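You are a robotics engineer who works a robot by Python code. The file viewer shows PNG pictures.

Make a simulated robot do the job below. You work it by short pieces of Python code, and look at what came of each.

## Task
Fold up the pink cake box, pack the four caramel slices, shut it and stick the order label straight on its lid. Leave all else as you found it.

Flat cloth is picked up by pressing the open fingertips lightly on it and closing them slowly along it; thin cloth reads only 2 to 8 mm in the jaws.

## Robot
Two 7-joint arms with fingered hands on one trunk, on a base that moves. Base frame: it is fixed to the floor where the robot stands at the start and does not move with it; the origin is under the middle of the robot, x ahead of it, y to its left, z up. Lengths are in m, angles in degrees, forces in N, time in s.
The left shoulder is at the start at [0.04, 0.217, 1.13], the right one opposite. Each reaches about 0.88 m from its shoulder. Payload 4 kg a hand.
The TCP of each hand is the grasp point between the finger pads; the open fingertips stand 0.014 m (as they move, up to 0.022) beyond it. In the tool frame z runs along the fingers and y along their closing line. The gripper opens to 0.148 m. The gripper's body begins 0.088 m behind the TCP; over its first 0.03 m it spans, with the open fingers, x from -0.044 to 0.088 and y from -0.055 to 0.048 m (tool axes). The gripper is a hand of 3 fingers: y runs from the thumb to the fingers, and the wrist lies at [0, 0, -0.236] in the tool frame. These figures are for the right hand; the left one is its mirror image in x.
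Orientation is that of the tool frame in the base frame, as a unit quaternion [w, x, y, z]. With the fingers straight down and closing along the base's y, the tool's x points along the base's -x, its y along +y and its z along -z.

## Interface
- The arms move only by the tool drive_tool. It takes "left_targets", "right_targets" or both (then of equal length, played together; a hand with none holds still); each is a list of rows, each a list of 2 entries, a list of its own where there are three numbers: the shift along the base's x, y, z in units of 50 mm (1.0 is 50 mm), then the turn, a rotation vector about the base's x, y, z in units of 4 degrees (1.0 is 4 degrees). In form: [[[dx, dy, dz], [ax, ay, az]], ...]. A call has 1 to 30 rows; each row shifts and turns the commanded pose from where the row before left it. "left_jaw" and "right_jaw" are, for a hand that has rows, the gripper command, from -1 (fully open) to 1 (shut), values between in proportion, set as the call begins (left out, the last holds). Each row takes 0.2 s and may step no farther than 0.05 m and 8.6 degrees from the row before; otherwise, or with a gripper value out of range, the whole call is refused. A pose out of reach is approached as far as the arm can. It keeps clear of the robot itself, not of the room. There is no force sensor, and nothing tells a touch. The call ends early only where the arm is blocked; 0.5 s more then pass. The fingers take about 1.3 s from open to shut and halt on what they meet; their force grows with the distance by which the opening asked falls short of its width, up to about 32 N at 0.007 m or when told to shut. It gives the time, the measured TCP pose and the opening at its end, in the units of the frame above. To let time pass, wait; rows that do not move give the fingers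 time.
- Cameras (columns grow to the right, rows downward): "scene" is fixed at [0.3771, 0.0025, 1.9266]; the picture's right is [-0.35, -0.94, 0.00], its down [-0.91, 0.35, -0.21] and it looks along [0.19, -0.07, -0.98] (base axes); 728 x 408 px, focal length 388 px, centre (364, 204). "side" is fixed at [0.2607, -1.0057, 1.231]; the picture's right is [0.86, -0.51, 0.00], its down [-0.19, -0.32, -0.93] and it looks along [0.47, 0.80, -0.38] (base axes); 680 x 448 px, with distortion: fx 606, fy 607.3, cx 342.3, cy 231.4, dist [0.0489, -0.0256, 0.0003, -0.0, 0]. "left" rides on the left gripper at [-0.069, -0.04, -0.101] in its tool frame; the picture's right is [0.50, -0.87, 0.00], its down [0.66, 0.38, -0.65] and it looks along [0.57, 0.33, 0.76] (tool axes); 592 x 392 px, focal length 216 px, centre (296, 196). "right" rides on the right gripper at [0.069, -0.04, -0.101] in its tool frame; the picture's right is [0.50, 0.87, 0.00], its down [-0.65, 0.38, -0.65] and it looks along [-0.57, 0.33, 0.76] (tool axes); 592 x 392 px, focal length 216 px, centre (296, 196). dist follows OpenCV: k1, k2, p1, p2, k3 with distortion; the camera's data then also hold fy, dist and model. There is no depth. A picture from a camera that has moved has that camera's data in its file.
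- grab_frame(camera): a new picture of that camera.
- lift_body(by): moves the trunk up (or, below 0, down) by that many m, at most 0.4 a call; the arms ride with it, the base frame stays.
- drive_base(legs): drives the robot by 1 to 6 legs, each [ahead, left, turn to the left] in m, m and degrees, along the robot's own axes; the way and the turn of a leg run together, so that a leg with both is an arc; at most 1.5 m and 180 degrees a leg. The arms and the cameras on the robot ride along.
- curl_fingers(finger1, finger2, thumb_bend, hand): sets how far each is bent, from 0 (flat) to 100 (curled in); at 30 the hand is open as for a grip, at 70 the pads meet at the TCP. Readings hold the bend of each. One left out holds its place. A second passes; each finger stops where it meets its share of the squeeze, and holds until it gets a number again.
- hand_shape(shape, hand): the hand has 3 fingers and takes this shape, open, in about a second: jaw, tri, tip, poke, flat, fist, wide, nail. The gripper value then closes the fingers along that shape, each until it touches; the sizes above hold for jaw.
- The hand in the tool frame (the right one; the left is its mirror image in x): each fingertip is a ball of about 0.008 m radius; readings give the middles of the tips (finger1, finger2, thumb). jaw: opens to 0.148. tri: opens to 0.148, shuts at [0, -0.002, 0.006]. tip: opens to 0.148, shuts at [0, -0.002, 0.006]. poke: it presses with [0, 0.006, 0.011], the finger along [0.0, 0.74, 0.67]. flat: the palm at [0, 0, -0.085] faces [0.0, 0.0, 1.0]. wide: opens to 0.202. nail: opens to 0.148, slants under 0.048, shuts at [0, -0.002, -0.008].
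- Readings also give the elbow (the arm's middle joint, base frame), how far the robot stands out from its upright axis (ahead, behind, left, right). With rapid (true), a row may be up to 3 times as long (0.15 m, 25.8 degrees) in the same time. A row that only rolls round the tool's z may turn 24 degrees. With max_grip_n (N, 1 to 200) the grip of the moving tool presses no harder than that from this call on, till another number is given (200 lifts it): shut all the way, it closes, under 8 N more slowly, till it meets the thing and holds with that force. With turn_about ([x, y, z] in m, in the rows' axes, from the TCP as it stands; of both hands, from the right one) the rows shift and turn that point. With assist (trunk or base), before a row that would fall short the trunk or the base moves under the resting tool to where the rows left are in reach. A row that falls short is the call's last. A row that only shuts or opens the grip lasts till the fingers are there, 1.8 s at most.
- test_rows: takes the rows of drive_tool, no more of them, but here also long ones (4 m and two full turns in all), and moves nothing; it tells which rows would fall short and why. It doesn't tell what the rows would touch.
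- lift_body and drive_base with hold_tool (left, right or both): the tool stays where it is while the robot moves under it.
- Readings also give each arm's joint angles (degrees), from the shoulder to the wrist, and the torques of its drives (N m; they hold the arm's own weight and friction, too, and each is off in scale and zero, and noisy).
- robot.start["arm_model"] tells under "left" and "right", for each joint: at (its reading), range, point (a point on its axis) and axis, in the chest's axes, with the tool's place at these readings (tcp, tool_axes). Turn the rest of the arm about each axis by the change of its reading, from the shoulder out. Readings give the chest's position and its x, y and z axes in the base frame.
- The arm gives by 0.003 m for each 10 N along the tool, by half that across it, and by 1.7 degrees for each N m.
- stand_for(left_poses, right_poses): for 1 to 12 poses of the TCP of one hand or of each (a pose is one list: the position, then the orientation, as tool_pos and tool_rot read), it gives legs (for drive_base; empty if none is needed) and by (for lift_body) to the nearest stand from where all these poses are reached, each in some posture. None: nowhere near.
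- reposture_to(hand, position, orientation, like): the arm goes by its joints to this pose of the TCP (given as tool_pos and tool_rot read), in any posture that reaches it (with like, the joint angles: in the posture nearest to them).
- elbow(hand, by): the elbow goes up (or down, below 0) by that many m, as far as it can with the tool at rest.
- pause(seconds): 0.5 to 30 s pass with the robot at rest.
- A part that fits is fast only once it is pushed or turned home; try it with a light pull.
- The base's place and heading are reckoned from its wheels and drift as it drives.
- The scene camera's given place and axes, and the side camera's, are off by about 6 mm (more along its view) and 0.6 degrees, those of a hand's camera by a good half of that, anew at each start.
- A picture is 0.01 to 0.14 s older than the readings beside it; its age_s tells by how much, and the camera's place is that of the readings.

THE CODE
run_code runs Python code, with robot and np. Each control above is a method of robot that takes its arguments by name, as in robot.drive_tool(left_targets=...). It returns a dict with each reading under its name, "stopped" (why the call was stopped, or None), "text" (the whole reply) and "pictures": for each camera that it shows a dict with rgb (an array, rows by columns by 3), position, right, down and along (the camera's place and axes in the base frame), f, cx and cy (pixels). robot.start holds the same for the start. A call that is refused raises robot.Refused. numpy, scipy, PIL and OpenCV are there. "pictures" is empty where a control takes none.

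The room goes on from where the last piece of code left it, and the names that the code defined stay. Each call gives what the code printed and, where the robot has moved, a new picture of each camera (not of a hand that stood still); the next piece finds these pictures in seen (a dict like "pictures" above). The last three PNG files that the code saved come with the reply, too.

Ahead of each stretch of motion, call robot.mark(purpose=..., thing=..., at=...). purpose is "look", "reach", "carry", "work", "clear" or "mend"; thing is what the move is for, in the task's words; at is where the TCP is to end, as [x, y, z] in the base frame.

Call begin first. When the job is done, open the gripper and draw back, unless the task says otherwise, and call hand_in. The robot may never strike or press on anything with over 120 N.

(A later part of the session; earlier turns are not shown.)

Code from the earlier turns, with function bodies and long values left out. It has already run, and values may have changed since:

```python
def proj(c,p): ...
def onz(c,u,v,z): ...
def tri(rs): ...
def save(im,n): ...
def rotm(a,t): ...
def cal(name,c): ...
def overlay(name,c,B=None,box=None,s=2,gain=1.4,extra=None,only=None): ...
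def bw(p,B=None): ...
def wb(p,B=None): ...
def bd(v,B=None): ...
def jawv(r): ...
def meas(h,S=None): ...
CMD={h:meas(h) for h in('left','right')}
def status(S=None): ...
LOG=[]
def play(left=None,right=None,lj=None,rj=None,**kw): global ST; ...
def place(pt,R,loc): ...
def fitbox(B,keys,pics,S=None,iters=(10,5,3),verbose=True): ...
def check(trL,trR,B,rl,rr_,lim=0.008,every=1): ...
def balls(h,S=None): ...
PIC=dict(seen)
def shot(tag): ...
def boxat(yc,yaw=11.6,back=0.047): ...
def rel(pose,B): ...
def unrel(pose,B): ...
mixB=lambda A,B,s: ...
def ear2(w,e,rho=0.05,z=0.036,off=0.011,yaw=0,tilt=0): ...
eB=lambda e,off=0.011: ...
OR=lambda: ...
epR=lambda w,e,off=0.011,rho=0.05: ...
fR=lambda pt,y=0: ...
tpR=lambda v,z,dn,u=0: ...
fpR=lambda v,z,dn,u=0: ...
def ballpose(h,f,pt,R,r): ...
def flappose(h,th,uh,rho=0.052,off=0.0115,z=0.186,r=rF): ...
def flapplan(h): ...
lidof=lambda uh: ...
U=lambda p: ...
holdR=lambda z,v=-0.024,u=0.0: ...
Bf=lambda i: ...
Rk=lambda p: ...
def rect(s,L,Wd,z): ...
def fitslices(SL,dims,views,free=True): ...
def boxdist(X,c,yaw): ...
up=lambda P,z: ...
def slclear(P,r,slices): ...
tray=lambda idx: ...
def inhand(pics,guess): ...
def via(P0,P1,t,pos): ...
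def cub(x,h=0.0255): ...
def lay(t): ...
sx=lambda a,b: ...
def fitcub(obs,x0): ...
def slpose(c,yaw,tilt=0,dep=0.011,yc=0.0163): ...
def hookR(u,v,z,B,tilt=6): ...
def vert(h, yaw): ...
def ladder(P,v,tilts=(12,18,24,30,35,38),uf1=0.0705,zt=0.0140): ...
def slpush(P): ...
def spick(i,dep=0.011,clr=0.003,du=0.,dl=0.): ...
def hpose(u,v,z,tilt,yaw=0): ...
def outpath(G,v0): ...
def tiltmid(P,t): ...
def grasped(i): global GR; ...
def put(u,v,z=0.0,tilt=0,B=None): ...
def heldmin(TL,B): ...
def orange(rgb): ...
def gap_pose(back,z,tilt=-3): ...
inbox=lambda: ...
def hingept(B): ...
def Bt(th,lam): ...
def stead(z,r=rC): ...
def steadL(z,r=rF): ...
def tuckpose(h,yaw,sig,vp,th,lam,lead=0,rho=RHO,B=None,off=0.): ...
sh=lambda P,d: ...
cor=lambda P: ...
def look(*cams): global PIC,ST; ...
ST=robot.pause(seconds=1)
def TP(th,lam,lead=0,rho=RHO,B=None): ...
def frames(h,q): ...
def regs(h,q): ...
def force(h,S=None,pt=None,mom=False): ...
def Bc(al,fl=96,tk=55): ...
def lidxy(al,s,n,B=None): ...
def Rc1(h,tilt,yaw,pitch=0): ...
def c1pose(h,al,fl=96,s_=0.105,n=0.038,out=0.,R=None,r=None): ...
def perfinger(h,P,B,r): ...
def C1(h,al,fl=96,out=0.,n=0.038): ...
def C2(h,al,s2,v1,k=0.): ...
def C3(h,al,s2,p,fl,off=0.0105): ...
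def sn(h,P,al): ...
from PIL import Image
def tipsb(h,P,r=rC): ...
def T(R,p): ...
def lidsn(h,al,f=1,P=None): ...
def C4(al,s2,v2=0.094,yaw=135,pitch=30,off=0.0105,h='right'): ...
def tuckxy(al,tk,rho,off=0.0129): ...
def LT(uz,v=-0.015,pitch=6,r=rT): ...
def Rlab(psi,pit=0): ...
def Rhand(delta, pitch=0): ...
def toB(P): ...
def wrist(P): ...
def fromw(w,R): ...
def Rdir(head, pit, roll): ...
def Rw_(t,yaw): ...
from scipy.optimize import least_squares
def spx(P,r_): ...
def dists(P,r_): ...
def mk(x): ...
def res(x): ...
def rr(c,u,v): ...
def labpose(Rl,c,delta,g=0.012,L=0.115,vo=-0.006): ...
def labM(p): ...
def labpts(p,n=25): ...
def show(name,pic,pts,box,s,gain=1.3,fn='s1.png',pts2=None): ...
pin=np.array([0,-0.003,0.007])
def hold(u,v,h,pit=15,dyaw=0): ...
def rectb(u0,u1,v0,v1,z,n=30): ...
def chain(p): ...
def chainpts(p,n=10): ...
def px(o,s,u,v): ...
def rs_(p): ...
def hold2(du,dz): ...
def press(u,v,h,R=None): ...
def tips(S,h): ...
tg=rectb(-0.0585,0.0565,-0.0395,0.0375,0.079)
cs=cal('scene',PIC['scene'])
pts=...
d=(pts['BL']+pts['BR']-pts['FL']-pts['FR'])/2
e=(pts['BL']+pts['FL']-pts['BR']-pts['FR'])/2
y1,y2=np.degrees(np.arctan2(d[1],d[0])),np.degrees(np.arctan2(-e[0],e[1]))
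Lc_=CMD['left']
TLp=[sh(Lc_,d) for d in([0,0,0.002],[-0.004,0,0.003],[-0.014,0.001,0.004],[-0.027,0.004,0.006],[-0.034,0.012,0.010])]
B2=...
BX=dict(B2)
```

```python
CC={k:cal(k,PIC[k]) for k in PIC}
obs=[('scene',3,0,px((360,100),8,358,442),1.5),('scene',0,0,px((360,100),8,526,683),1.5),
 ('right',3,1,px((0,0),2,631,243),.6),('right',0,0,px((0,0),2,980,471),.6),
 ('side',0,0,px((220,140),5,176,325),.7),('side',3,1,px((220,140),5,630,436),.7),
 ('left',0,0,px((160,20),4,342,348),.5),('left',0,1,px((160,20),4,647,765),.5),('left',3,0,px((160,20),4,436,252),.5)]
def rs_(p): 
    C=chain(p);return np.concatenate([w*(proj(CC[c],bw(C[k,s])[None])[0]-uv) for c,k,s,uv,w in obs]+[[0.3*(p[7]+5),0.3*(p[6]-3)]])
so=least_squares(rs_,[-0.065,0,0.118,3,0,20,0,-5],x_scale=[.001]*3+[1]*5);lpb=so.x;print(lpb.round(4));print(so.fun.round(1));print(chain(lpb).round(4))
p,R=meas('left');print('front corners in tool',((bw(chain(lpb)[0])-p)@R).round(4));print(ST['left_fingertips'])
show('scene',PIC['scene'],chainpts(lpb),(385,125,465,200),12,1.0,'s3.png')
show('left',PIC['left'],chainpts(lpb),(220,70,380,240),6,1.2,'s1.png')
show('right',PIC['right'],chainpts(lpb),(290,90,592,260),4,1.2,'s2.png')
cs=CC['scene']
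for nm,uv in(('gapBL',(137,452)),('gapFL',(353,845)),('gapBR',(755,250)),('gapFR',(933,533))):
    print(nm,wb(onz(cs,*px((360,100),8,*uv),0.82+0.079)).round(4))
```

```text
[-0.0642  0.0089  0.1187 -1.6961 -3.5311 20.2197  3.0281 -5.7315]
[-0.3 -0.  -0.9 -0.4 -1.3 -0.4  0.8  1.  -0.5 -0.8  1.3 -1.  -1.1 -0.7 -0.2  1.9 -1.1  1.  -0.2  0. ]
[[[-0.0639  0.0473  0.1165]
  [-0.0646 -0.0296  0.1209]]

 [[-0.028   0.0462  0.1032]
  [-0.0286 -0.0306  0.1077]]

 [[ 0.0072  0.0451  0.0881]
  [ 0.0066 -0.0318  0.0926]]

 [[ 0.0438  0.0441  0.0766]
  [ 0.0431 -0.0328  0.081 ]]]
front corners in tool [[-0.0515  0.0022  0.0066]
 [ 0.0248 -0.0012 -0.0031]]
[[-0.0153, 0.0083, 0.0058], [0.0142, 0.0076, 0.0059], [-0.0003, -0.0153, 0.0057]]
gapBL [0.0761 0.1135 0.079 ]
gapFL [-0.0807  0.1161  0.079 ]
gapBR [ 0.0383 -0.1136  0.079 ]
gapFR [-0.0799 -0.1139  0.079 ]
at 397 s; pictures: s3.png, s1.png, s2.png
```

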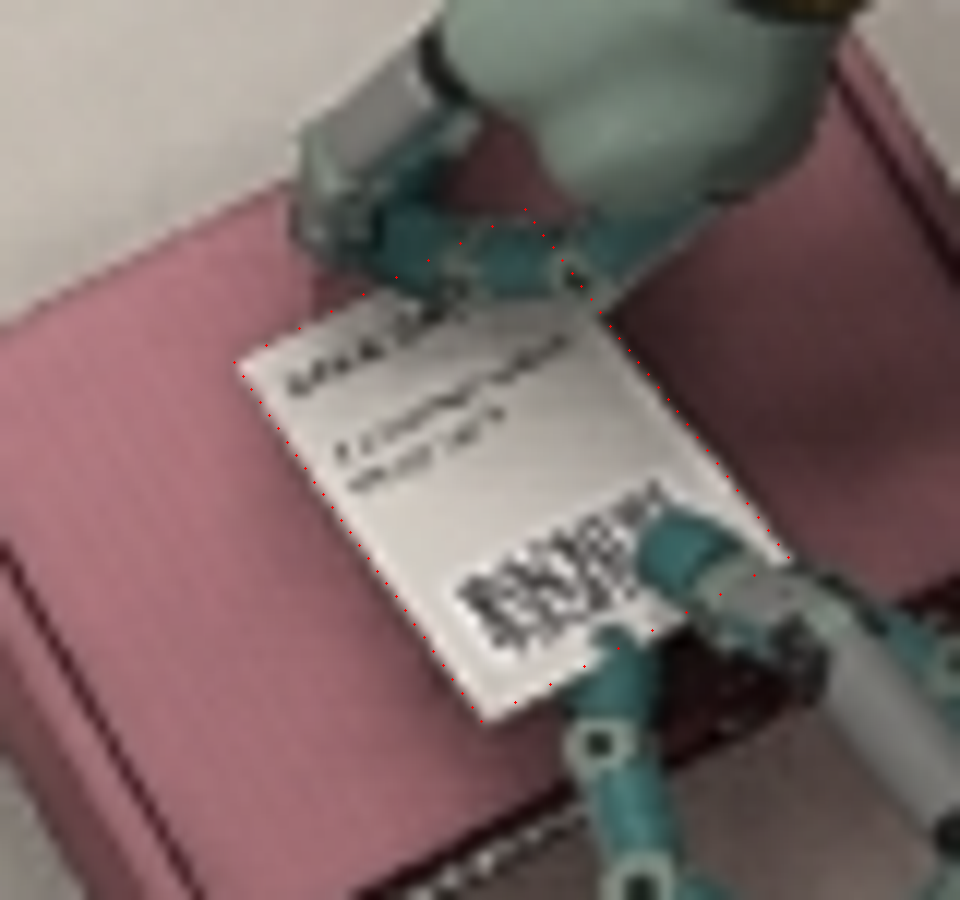

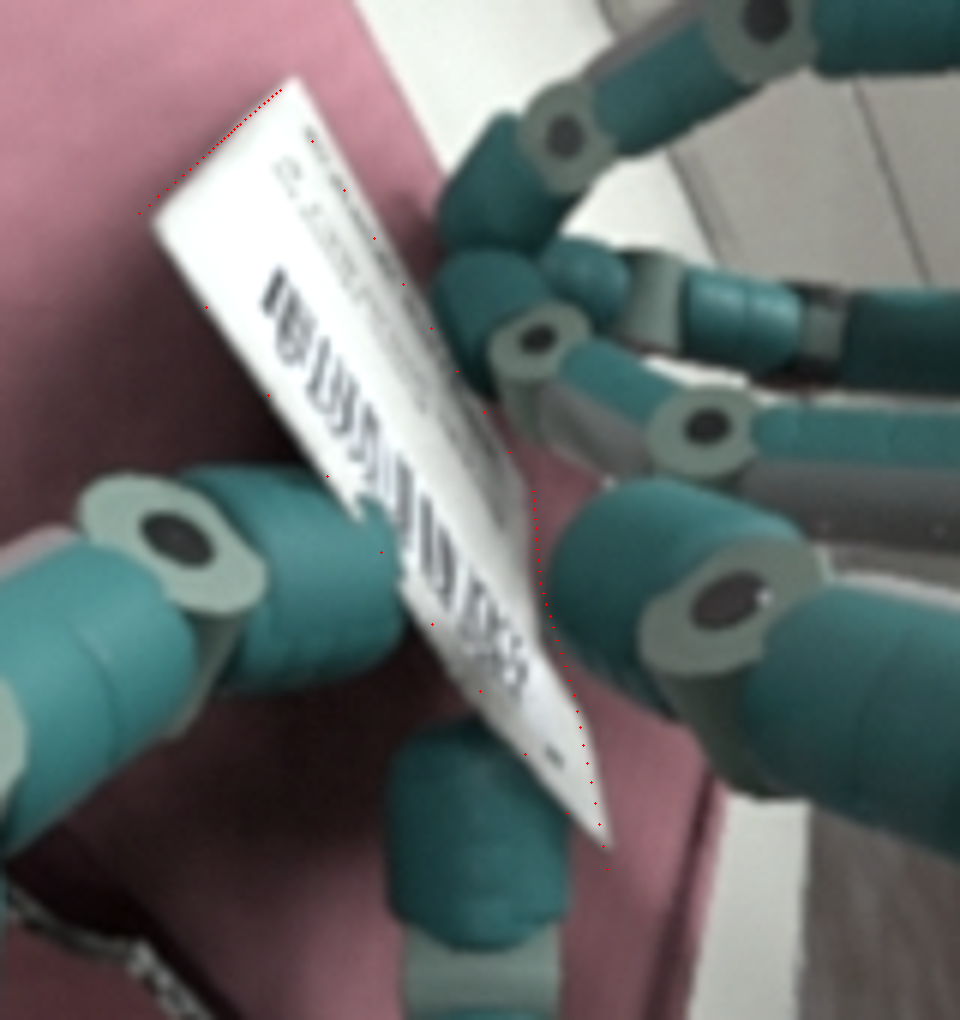

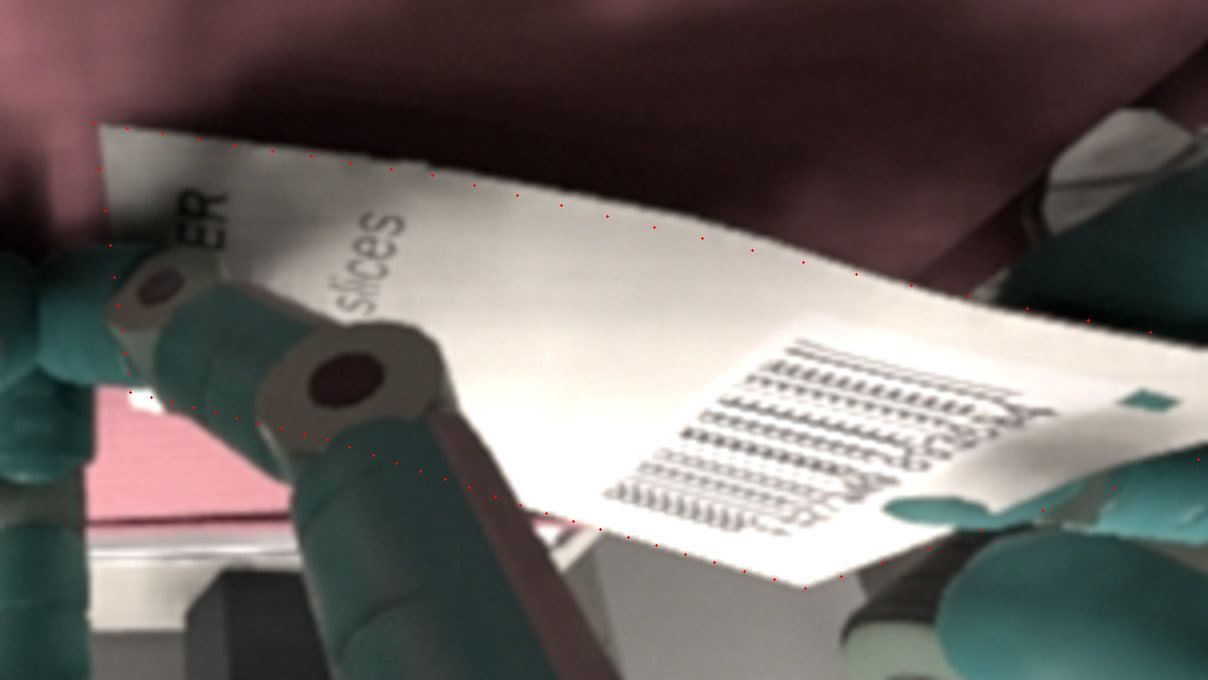

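```python
Lc_=CMD['left']
robot.mark(purpose='mend',thing='order label: take it again and centre it',at=[float(x) for x in sh(Lc_,[0.016,-0.006,0.025])[0]])
La_=(Lc_[0]+Lc_[1]@[0,0,0.0045],Lc_[1])
play(left=[La_])
play(left=[La_],lj=1,max_grip_n=10)
print(ST['clock'],ST['left_opening'],ST['left_fingertips'])
look('left','right','side')
show('left',PIC['left'],None,(220,70,380,240),6,1.2,'s1.png')
show('side',PIC['side'],None,(220,140,440,300),5,1.8,'s2.png')
```

```text
399.0 0.0031 [[-0.0072, 0.0035, 0.0028], [0.005, 0.005, 0.0049], [0.0, -0.0057, 0.0058]]
at 399 s; pictures: scene, left, side, s1.png, s2.png
```

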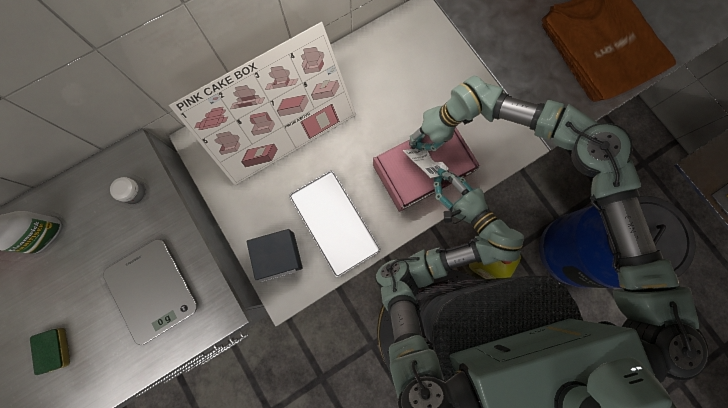

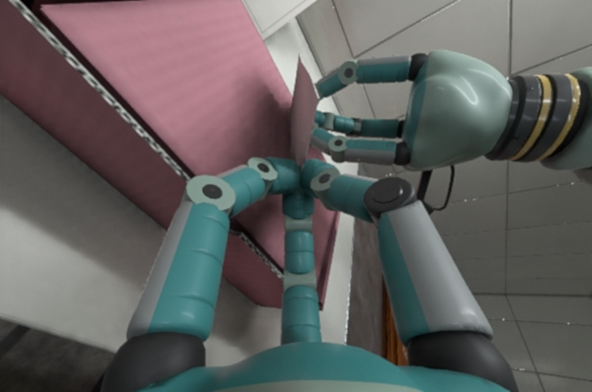

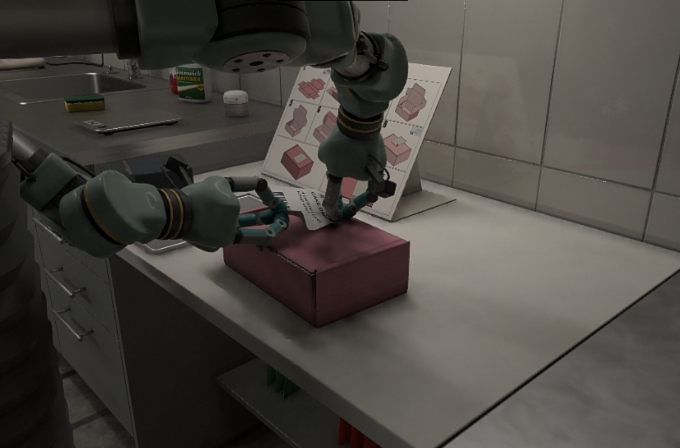

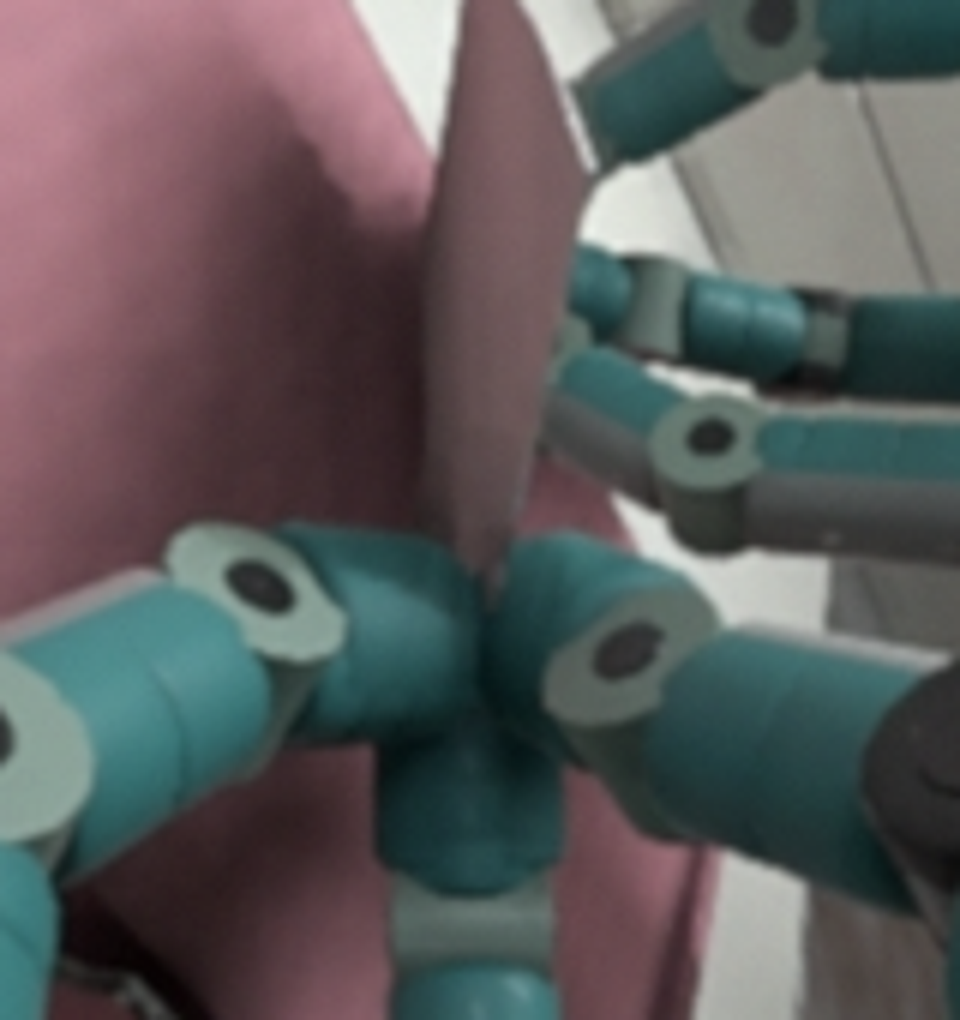

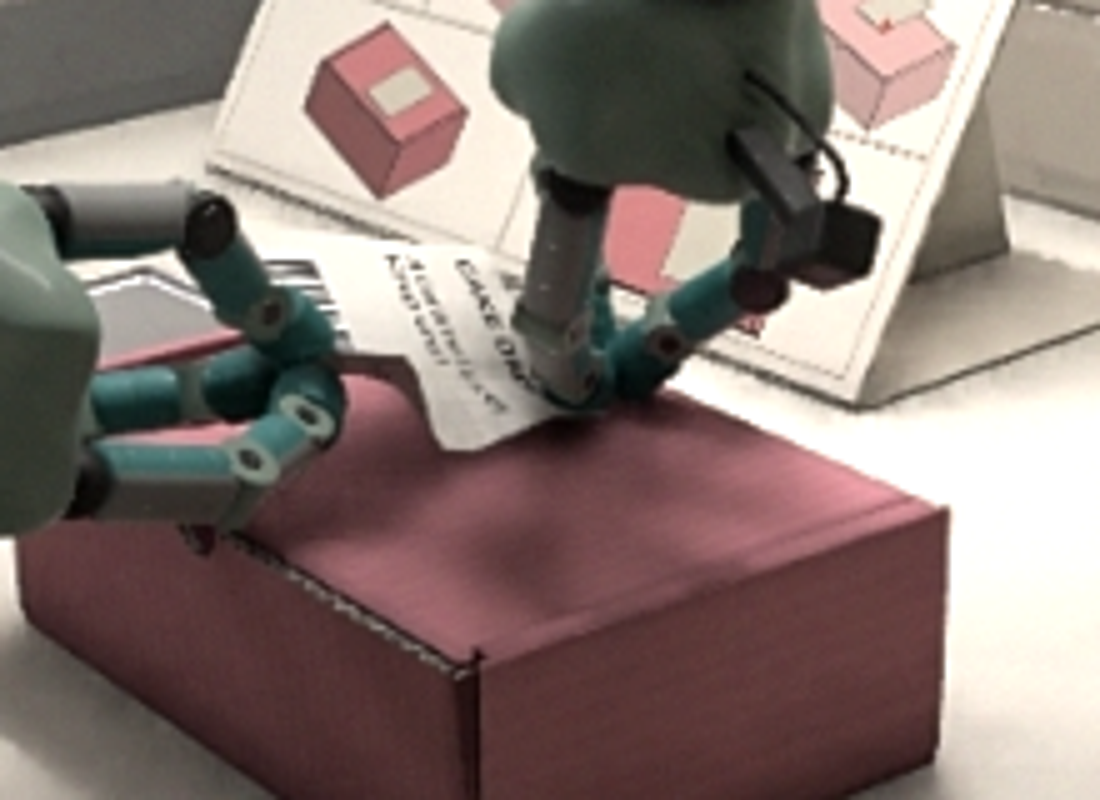

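```python
look()
status()
show('scene',PIC['scene'],None,(385,125,465,200),12,1.1,'s3.png')
Image.fromarray(np.clip(PIC['right']['rgb']*1.5,0,255).astype(np.uint8)).resize((1480,980),Image.BICUBIC).save('s1.png')
show('left',PIC['left'],None,(220,30,400,240),5,1.6,'s2.png')
```

```text
t 399.0 stopped: None
left pos [ 0.5745 -0.2906  0.9386] err mm [-2.4  0.9  1.4] deg 0.4 open 0.0031 bend [71.0, 71.0, 71.0] 
   q [37.5, -0.7, -75.9, 106.9, 16.7, -147.9, -49.4] tq [12.18, -5.43, 3.26, 4.75, -0.64, -0.64, -0.05] 
   tips(box) [[-0.0604, 0.0018, 0.1146], [-0.0575, -0.0101, 0.1124], [-0.0544, -0.005, 0.1226]]
right pos [ 0.6908 -0.271   0.9163] err mm [-1.   5.4  3.3] deg 0.1 open 0.0 bend [70.0, 70.0, 70.0] 
   q [94.1, 8.5, -115.1, 58.1, -72.1, 64.5, 46.9] tq [17.12, 1.25, 2.18, -1.05, -0.68, -0.22, -0.02] 
   tips(box) [[0.051, -0.0004, 0.0888], [0.0576, 0.0072, 0.0916], [0.0604, -0.0038, 0.091]]
at 399 s; pictures: s3.png, s1.png, s2.png
```

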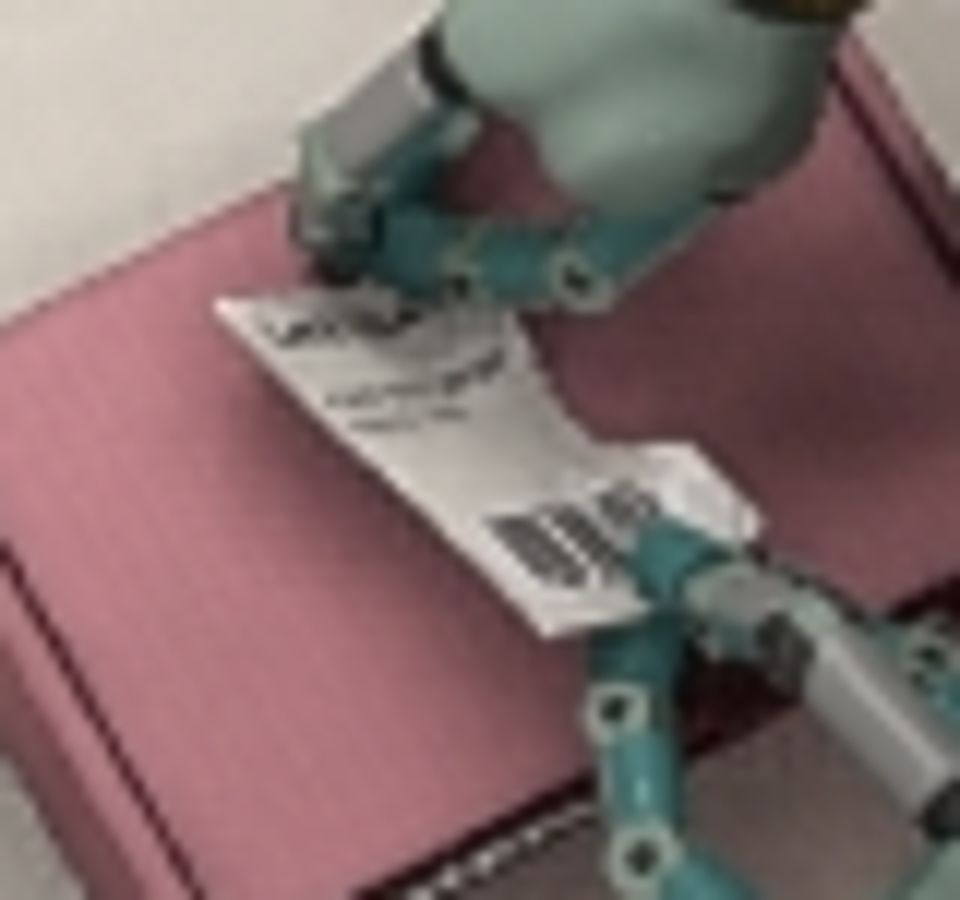

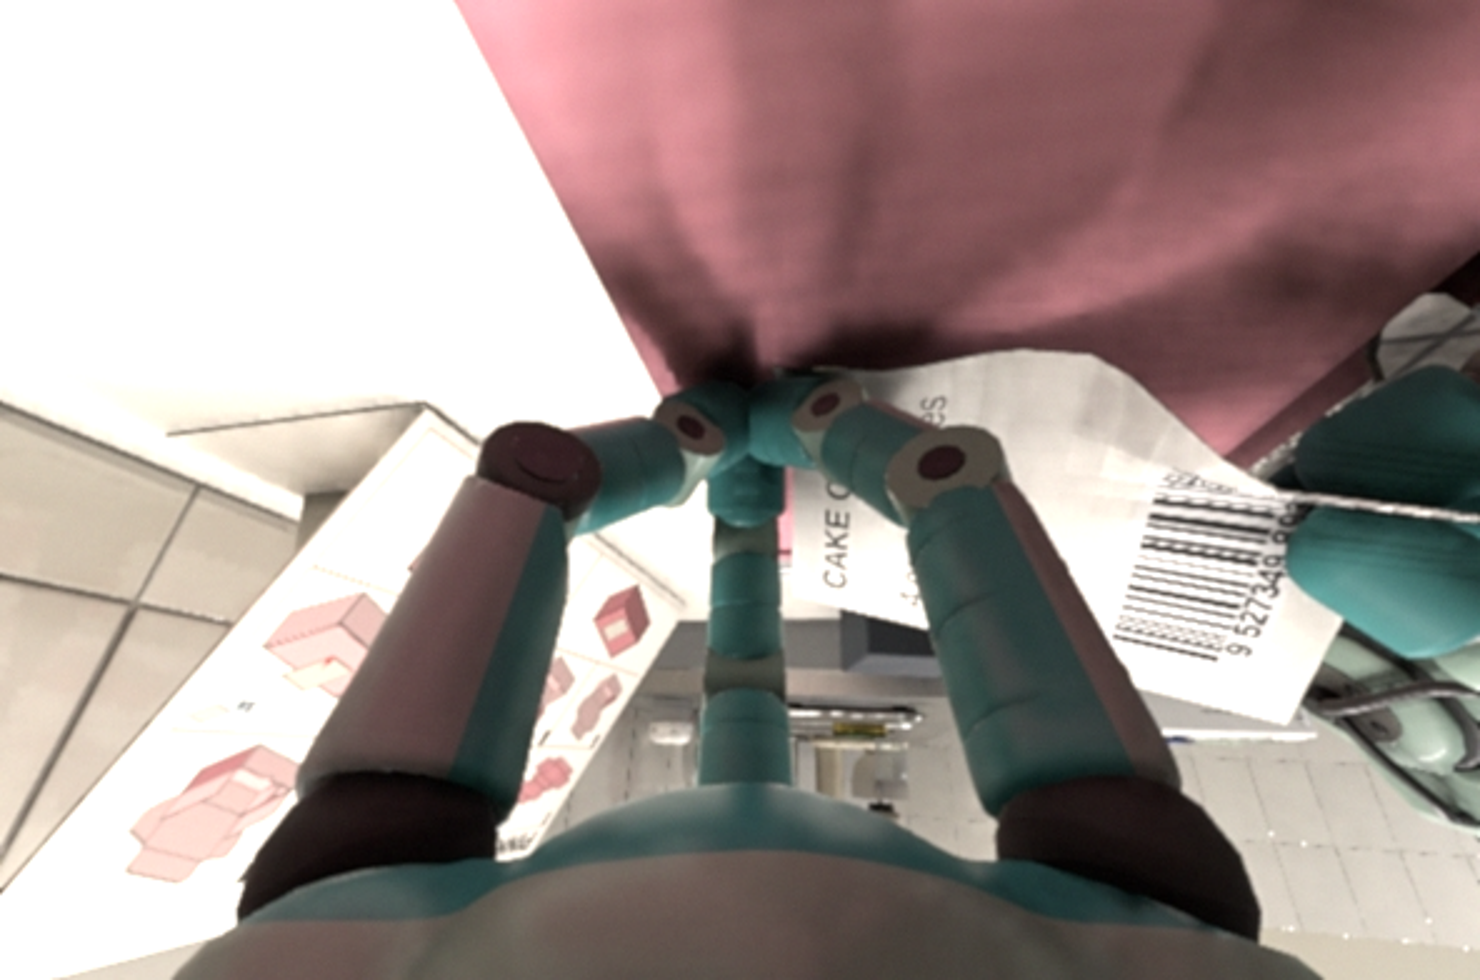

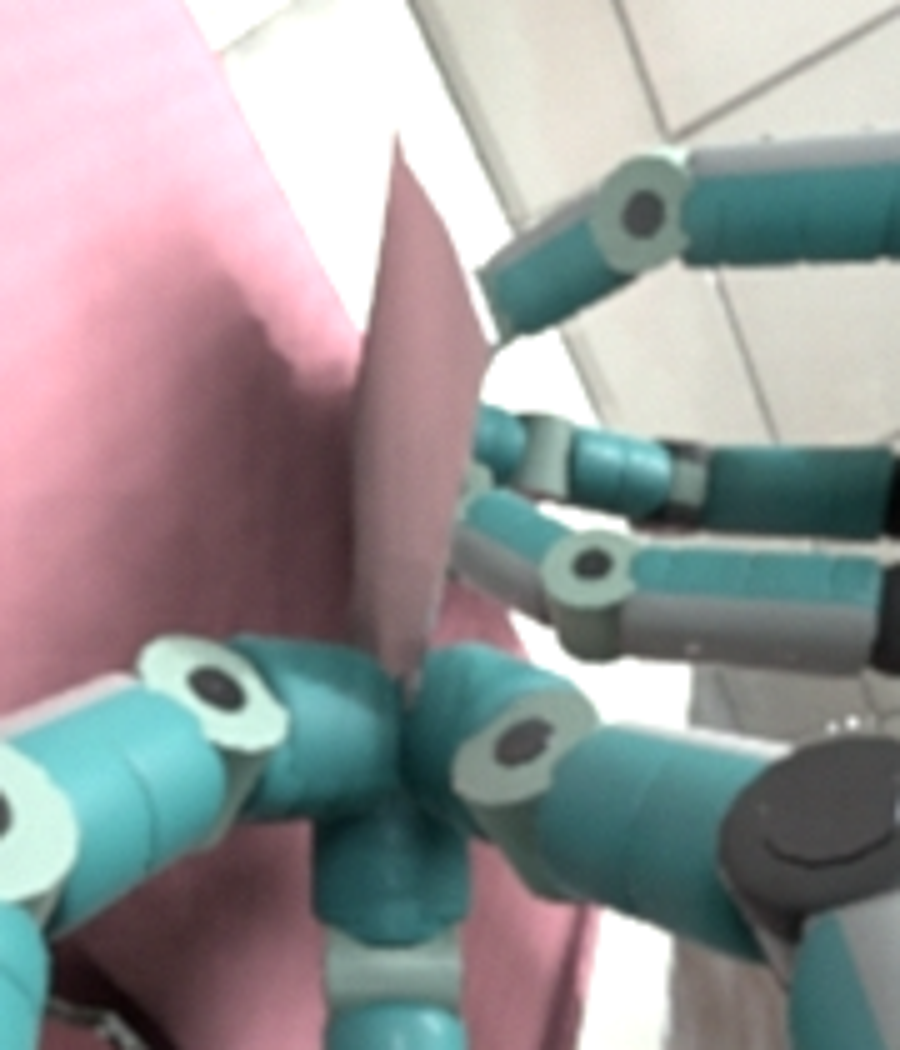

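```python
Rc_=CMD['right']
TRq=[sh(Rc_,[0.001,0,0.008]),sh(Rc_,[0.008,-0.004,0.025]),sh(Rc_,[0.006,-0.035,0.045]),sh(Rc_,[0.0,-0.065,0.054]),sh(Rc_,[-0.003,-0.078,0.056])]
robot.mark(purpose='mend',thing='order label: let it flatten',at=[float(x) for x in TRq[-1][0]])
play(right=TRq)
look('side','left');PICb=dict(PIC)
play(left=[CMD['left']],lj=jawv(0.0115))
status();look()
show('scene',PIC['scene'],None,(375,115,475,205),10,1.1,'s3.png')
show('side',PIC['side'],None,(220,140,440,300),5,1.8,'s2.png')
show('right',PIC['right'],None,(240,40,560,260),4,1.2,'s1.png')
print(ST['left_fingertips'])
```

```text
t 402.1 stopped: None
left pos [ 0.5757 -0.2904  0.9389] err mm [-1.2  1.1  1.7] deg 0.3 open 0.0057 bend [70.0, 70.0, 69.0] 
   q [37.4, -0.6, -75.9, 107.3, 16.6, -148.2, -49.5] tq [11.34, -5.05, 3.36, 5.13, -0.68, -0.84, -0.06] 
   tips(box) [[-0.0592, 0.0028, 0.1145], [-0.0564, -0.0134, 0.1126], [-0.0529, -0.0049, 0.1264]]
right pos [ 0.6996 -0.3501  0.9693] err mm [0.2 4.  0.3] deg 0.2 open 0.0 bend [70.0, 70.0, 70.0] 
   q [99.5, 17.2, -114.8, 60.2, -71.3, 72.2, 38.3] tq [21.25, 0.61, 6.04, -0.98, 0.17, 0.05, -0.09] 
   tips(box) [[0.049, -0.0815, 0.1425], [0.0556, -0.0724, 0.1446], [0.0601, -0.0826, 0.1428]]
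[[-0.0081, 0.0039, 0.003], [0.0083, 0.0052, 0.0045], [-0.0001, -0.0091, 0.0052]]
at 402 s; pictures: scene, right, side, s3.png, s2.png, s1.png
```

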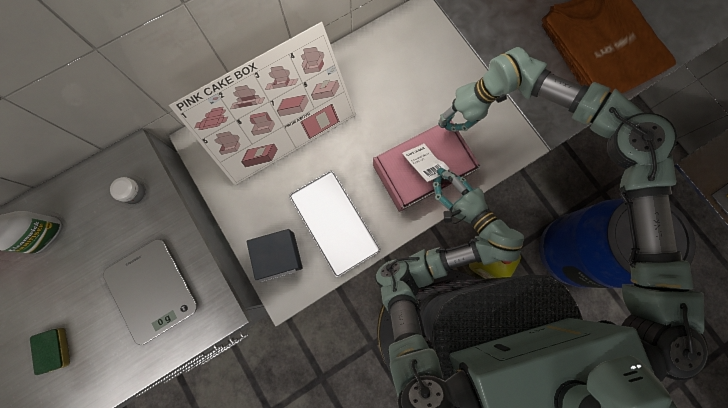

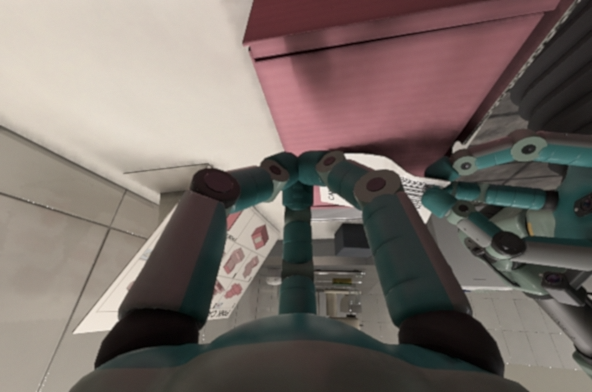

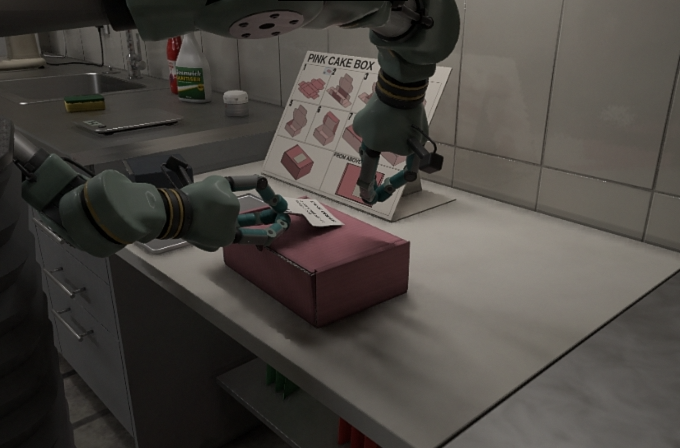

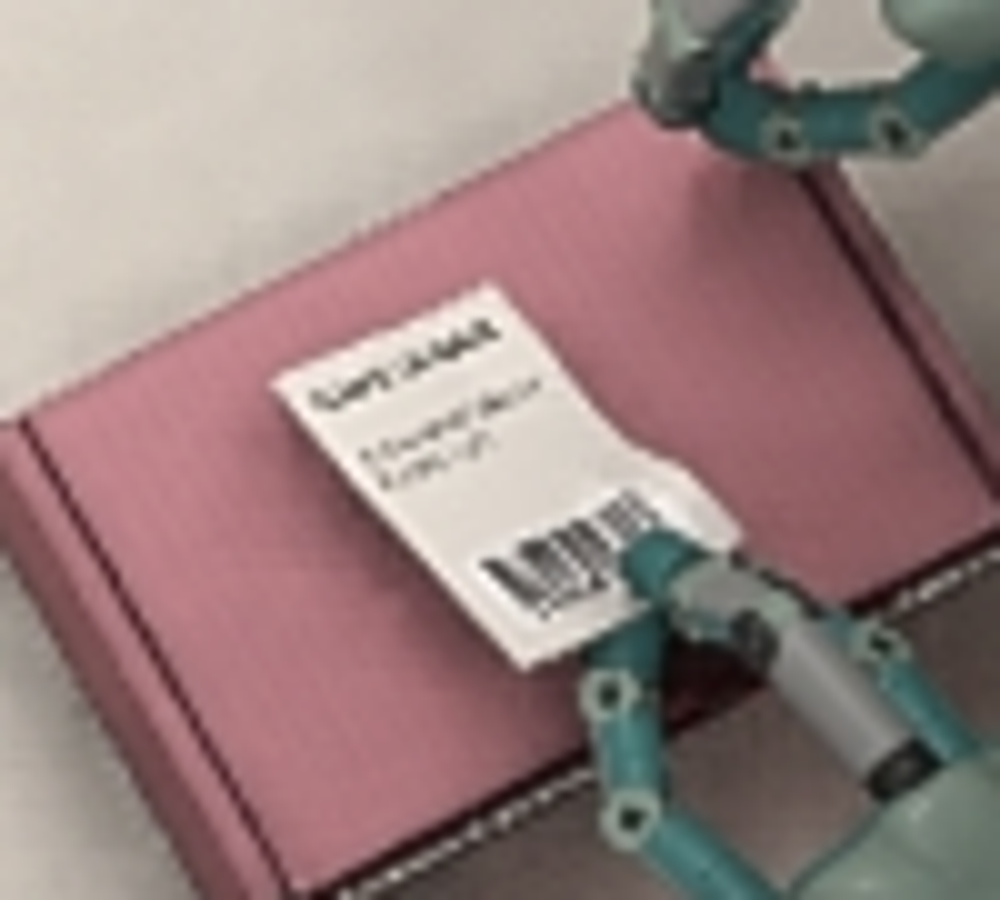

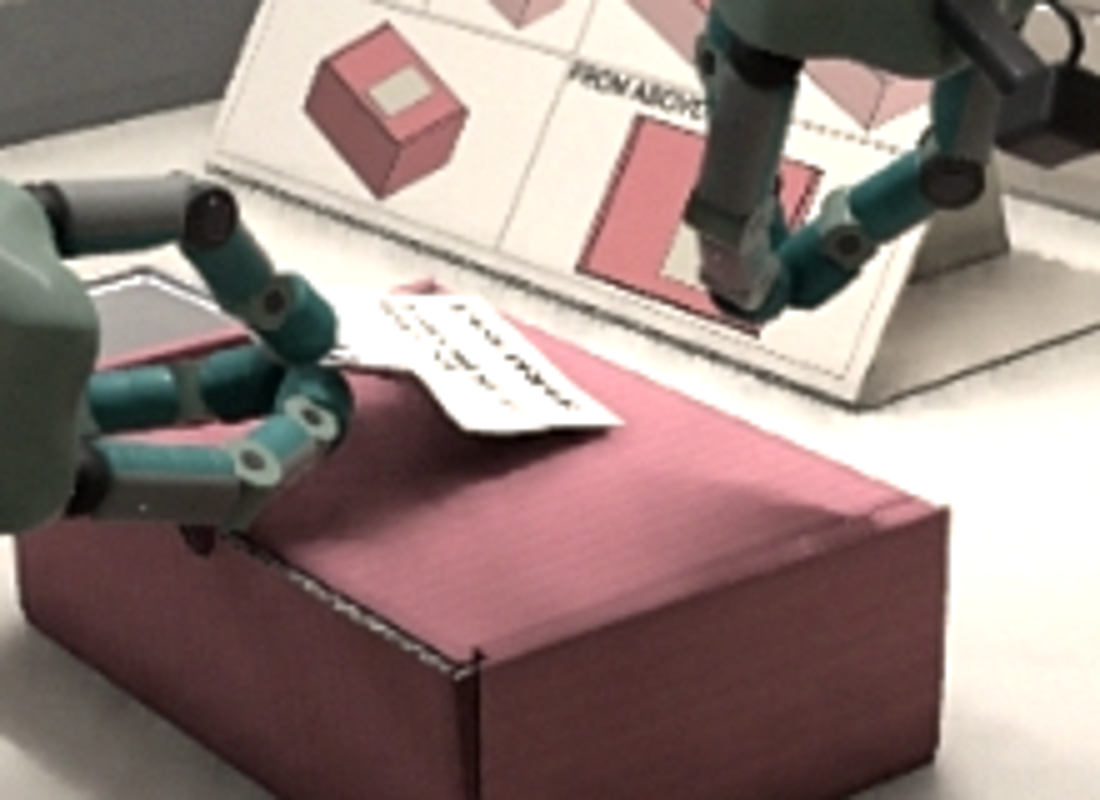

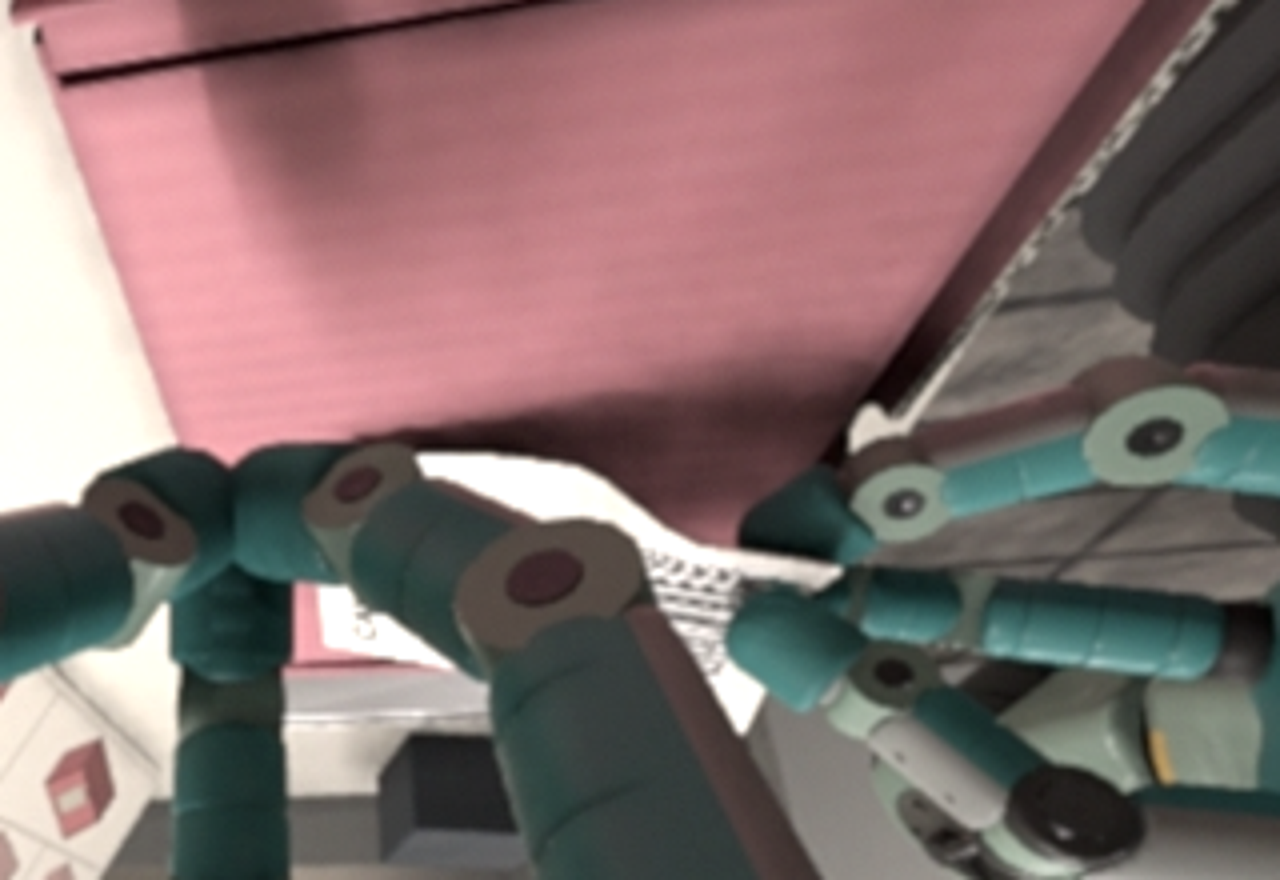

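```python
CC={k:cal(k,PIC[k]) for k in PIC}
def T3(*o):
    p,e=tri([rr(CC[c],*uv) for c,uv in o]);return wb(p).round(4),np.round(e,4)
S_=lambda u,v:('scene',px((375,115),10,u,v));D_=lambda u,v:('side',px((220,140),5,u,v));R_=lambda u,v:('right',px((240,40),4,u,v))
print('BR',T3(S_(490,282),D_(625,425)));print('BL',T3(S_(270,385),D_(497,296),R_(318,645)))
print('FL',T3(S_(522,670),R_(740,735)));print('FR',T3(S_(745,535),R_(838,570)));print('k1R',T3(S_(680,462),D_(412,370),R_(690,538)));print('k2R',T3(S_(600,412),D_(468,432),R_(585,465)))
show('left',PIC['left'],None,(200,30,400,250),4,1.4,'s2.png')
for nm,uv in(('gapBL',(22,418)),('gapFL',(288,890)),('gapBR',(800,175)),('gapFR',(998,498))):
    print(nm,wb(onz(CC['scene'],*px((375,115),10,*uv),0.82+0.079)).round(4))
```

```text
BR (array([ 0.048 , -0.0207,  0.0775]), array([0.0005, 0.0005]))
BL (array([0.0501, 0.0517, 0.098 ]), array([0.0042, 0.0031, 0.0025]))
FL (array([-0.0599,  0.0438,  0.1336]), array([0.0022, 0.0022]))
FR (array([-0.0551, -0.0285,  0.1253]), array([0.0018, 0.0018]))
k1R (array([-0.0302, -0.0268,  0.1155]), array([0.0013, 0.0016, 0.0008]))
k2R (array([-0.0088, -0.0232,  0.0929]), array([0.0063, 0.0033, 0.0042]))
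gapBL [0.0752 0.1137 0.079 ]
gapFL [-0.0763  0.1147  0.079 ]
gapBR [ 0.0342 -0.1132  0.079 ]
gapFR [-0.073  -0.1123  0.079 ]
at 402 s; pictures: s2.png
```

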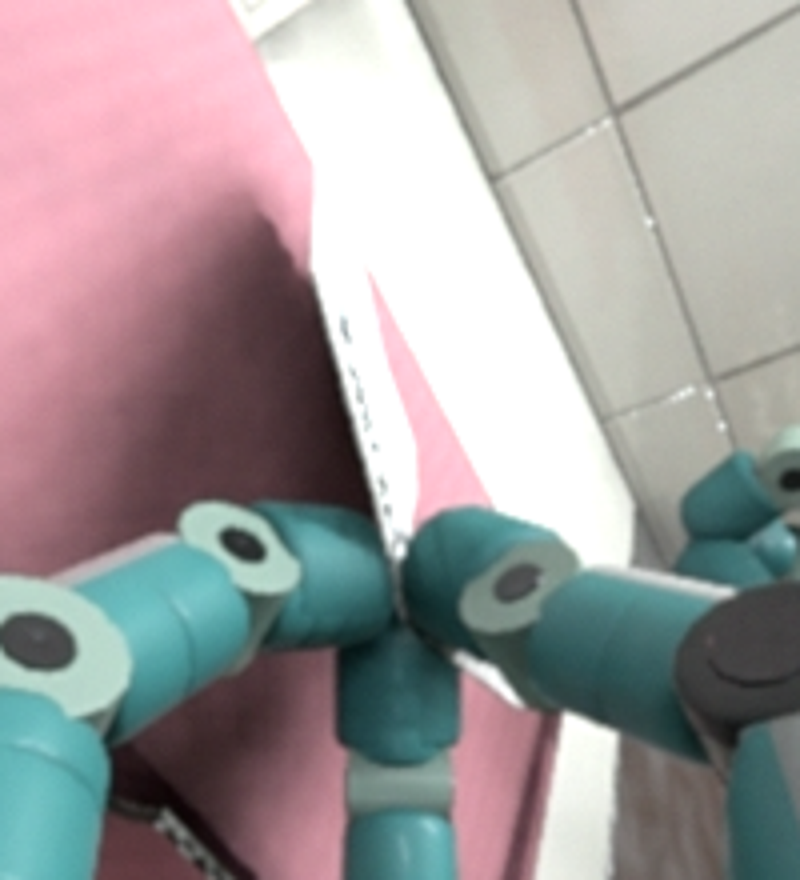

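```python
Lc_=CMD['left'];pv=Lc_[0]+Lc_[1]@pin
def adjL(du,dv,dz,dy,P=None):
    P=P or Lc_;pv=P[0]+P[1]@pin
    return place(pv+bd([du,dv,dz]),rotm([0,0,1],np.radians(dy))@P[1],pin)
TLr=[adjL(0,0,0.008,0),adjL(0.001,-0.002,0.016,-1.5),adjL(0.004,-0.006,0.016,-4),adjL(0.006,-0.008,0.008,-5),adjL(0.005,-0.008,-0.001,-5),adjL(0.004,-0.008,-0.005,-5)]
check(TLr,None,BX,0.0115,0.008,0.006)
robot.mark(purpose='mend',thing='order label: centre it on the lid',at=[float(x) for x in TLr[-1][0]])
play(left=TLr)
status();look()
tg=rectb(-0.0585,0.0565,-0.038,0.039,0.079)
show('scene',PIC['scene'],tg,(375,115,475,205),10,1.1,'s3.png')
show('side',PIC['side'],tg,(220,140,440,300),5,1.6,'s2.png')
show('right',PIC['right'],tg,(240,40,560,260),4,1.2,'s1.png')
print(ST['left_fingertips'])
```

```text
N 6 ik 0.0002 0.0001 [  41.    2.  -80.  107.   18. -142.  -50.] [  99.   16. -115.   57.  -71.   73.   36.]
t 403.7 stopped: None
left pos [ 0.5814 -0.2966  0.9324] err mm [-0.4  1.6  0.2] deg 0.5 open 0.0063 bend [70.0, 70.0, 69.0] 
   q [39.9, 2.1, -78.8, 108.6, 17.4, -142.7, -50.6] tq [12.53, -3.97, 3.48, 4.37, -0.63, -0.69, 0.0] 
   tips(box) [[-0.0537, -0.0043, 0.108], [-0.0514, -0.0203, 0.1058], [-0.048, -0.0123, 0.1198]]
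right pos [ 0.6996 -0.3501  0.9693] err mm [0.2 4.  0.3] deg 0.2 open 0.0 bend [70.0, 70.0, 70.0] 
   q [99.5, 17.2, -114.8, 60.3, -71.3, 72.2, 38.4] tq [20.97, 0.93, 5.41, -1.33, 0.22, 0.09, -0.08] 
   tips(box) [[0.049, -0.0815, 0.1425], [0.0556, -0.0724, 0.1446], [0.0601, -0.0826, 0.1428]]
[[-0.0081, 0.0039, 0.003], [0.008, 0.0053, 0.0054], [-0.0001, -0.0091, 0.0052]]
at 404 s; pictures: scene, left, side, s3.png, s2.png, s1.png
```

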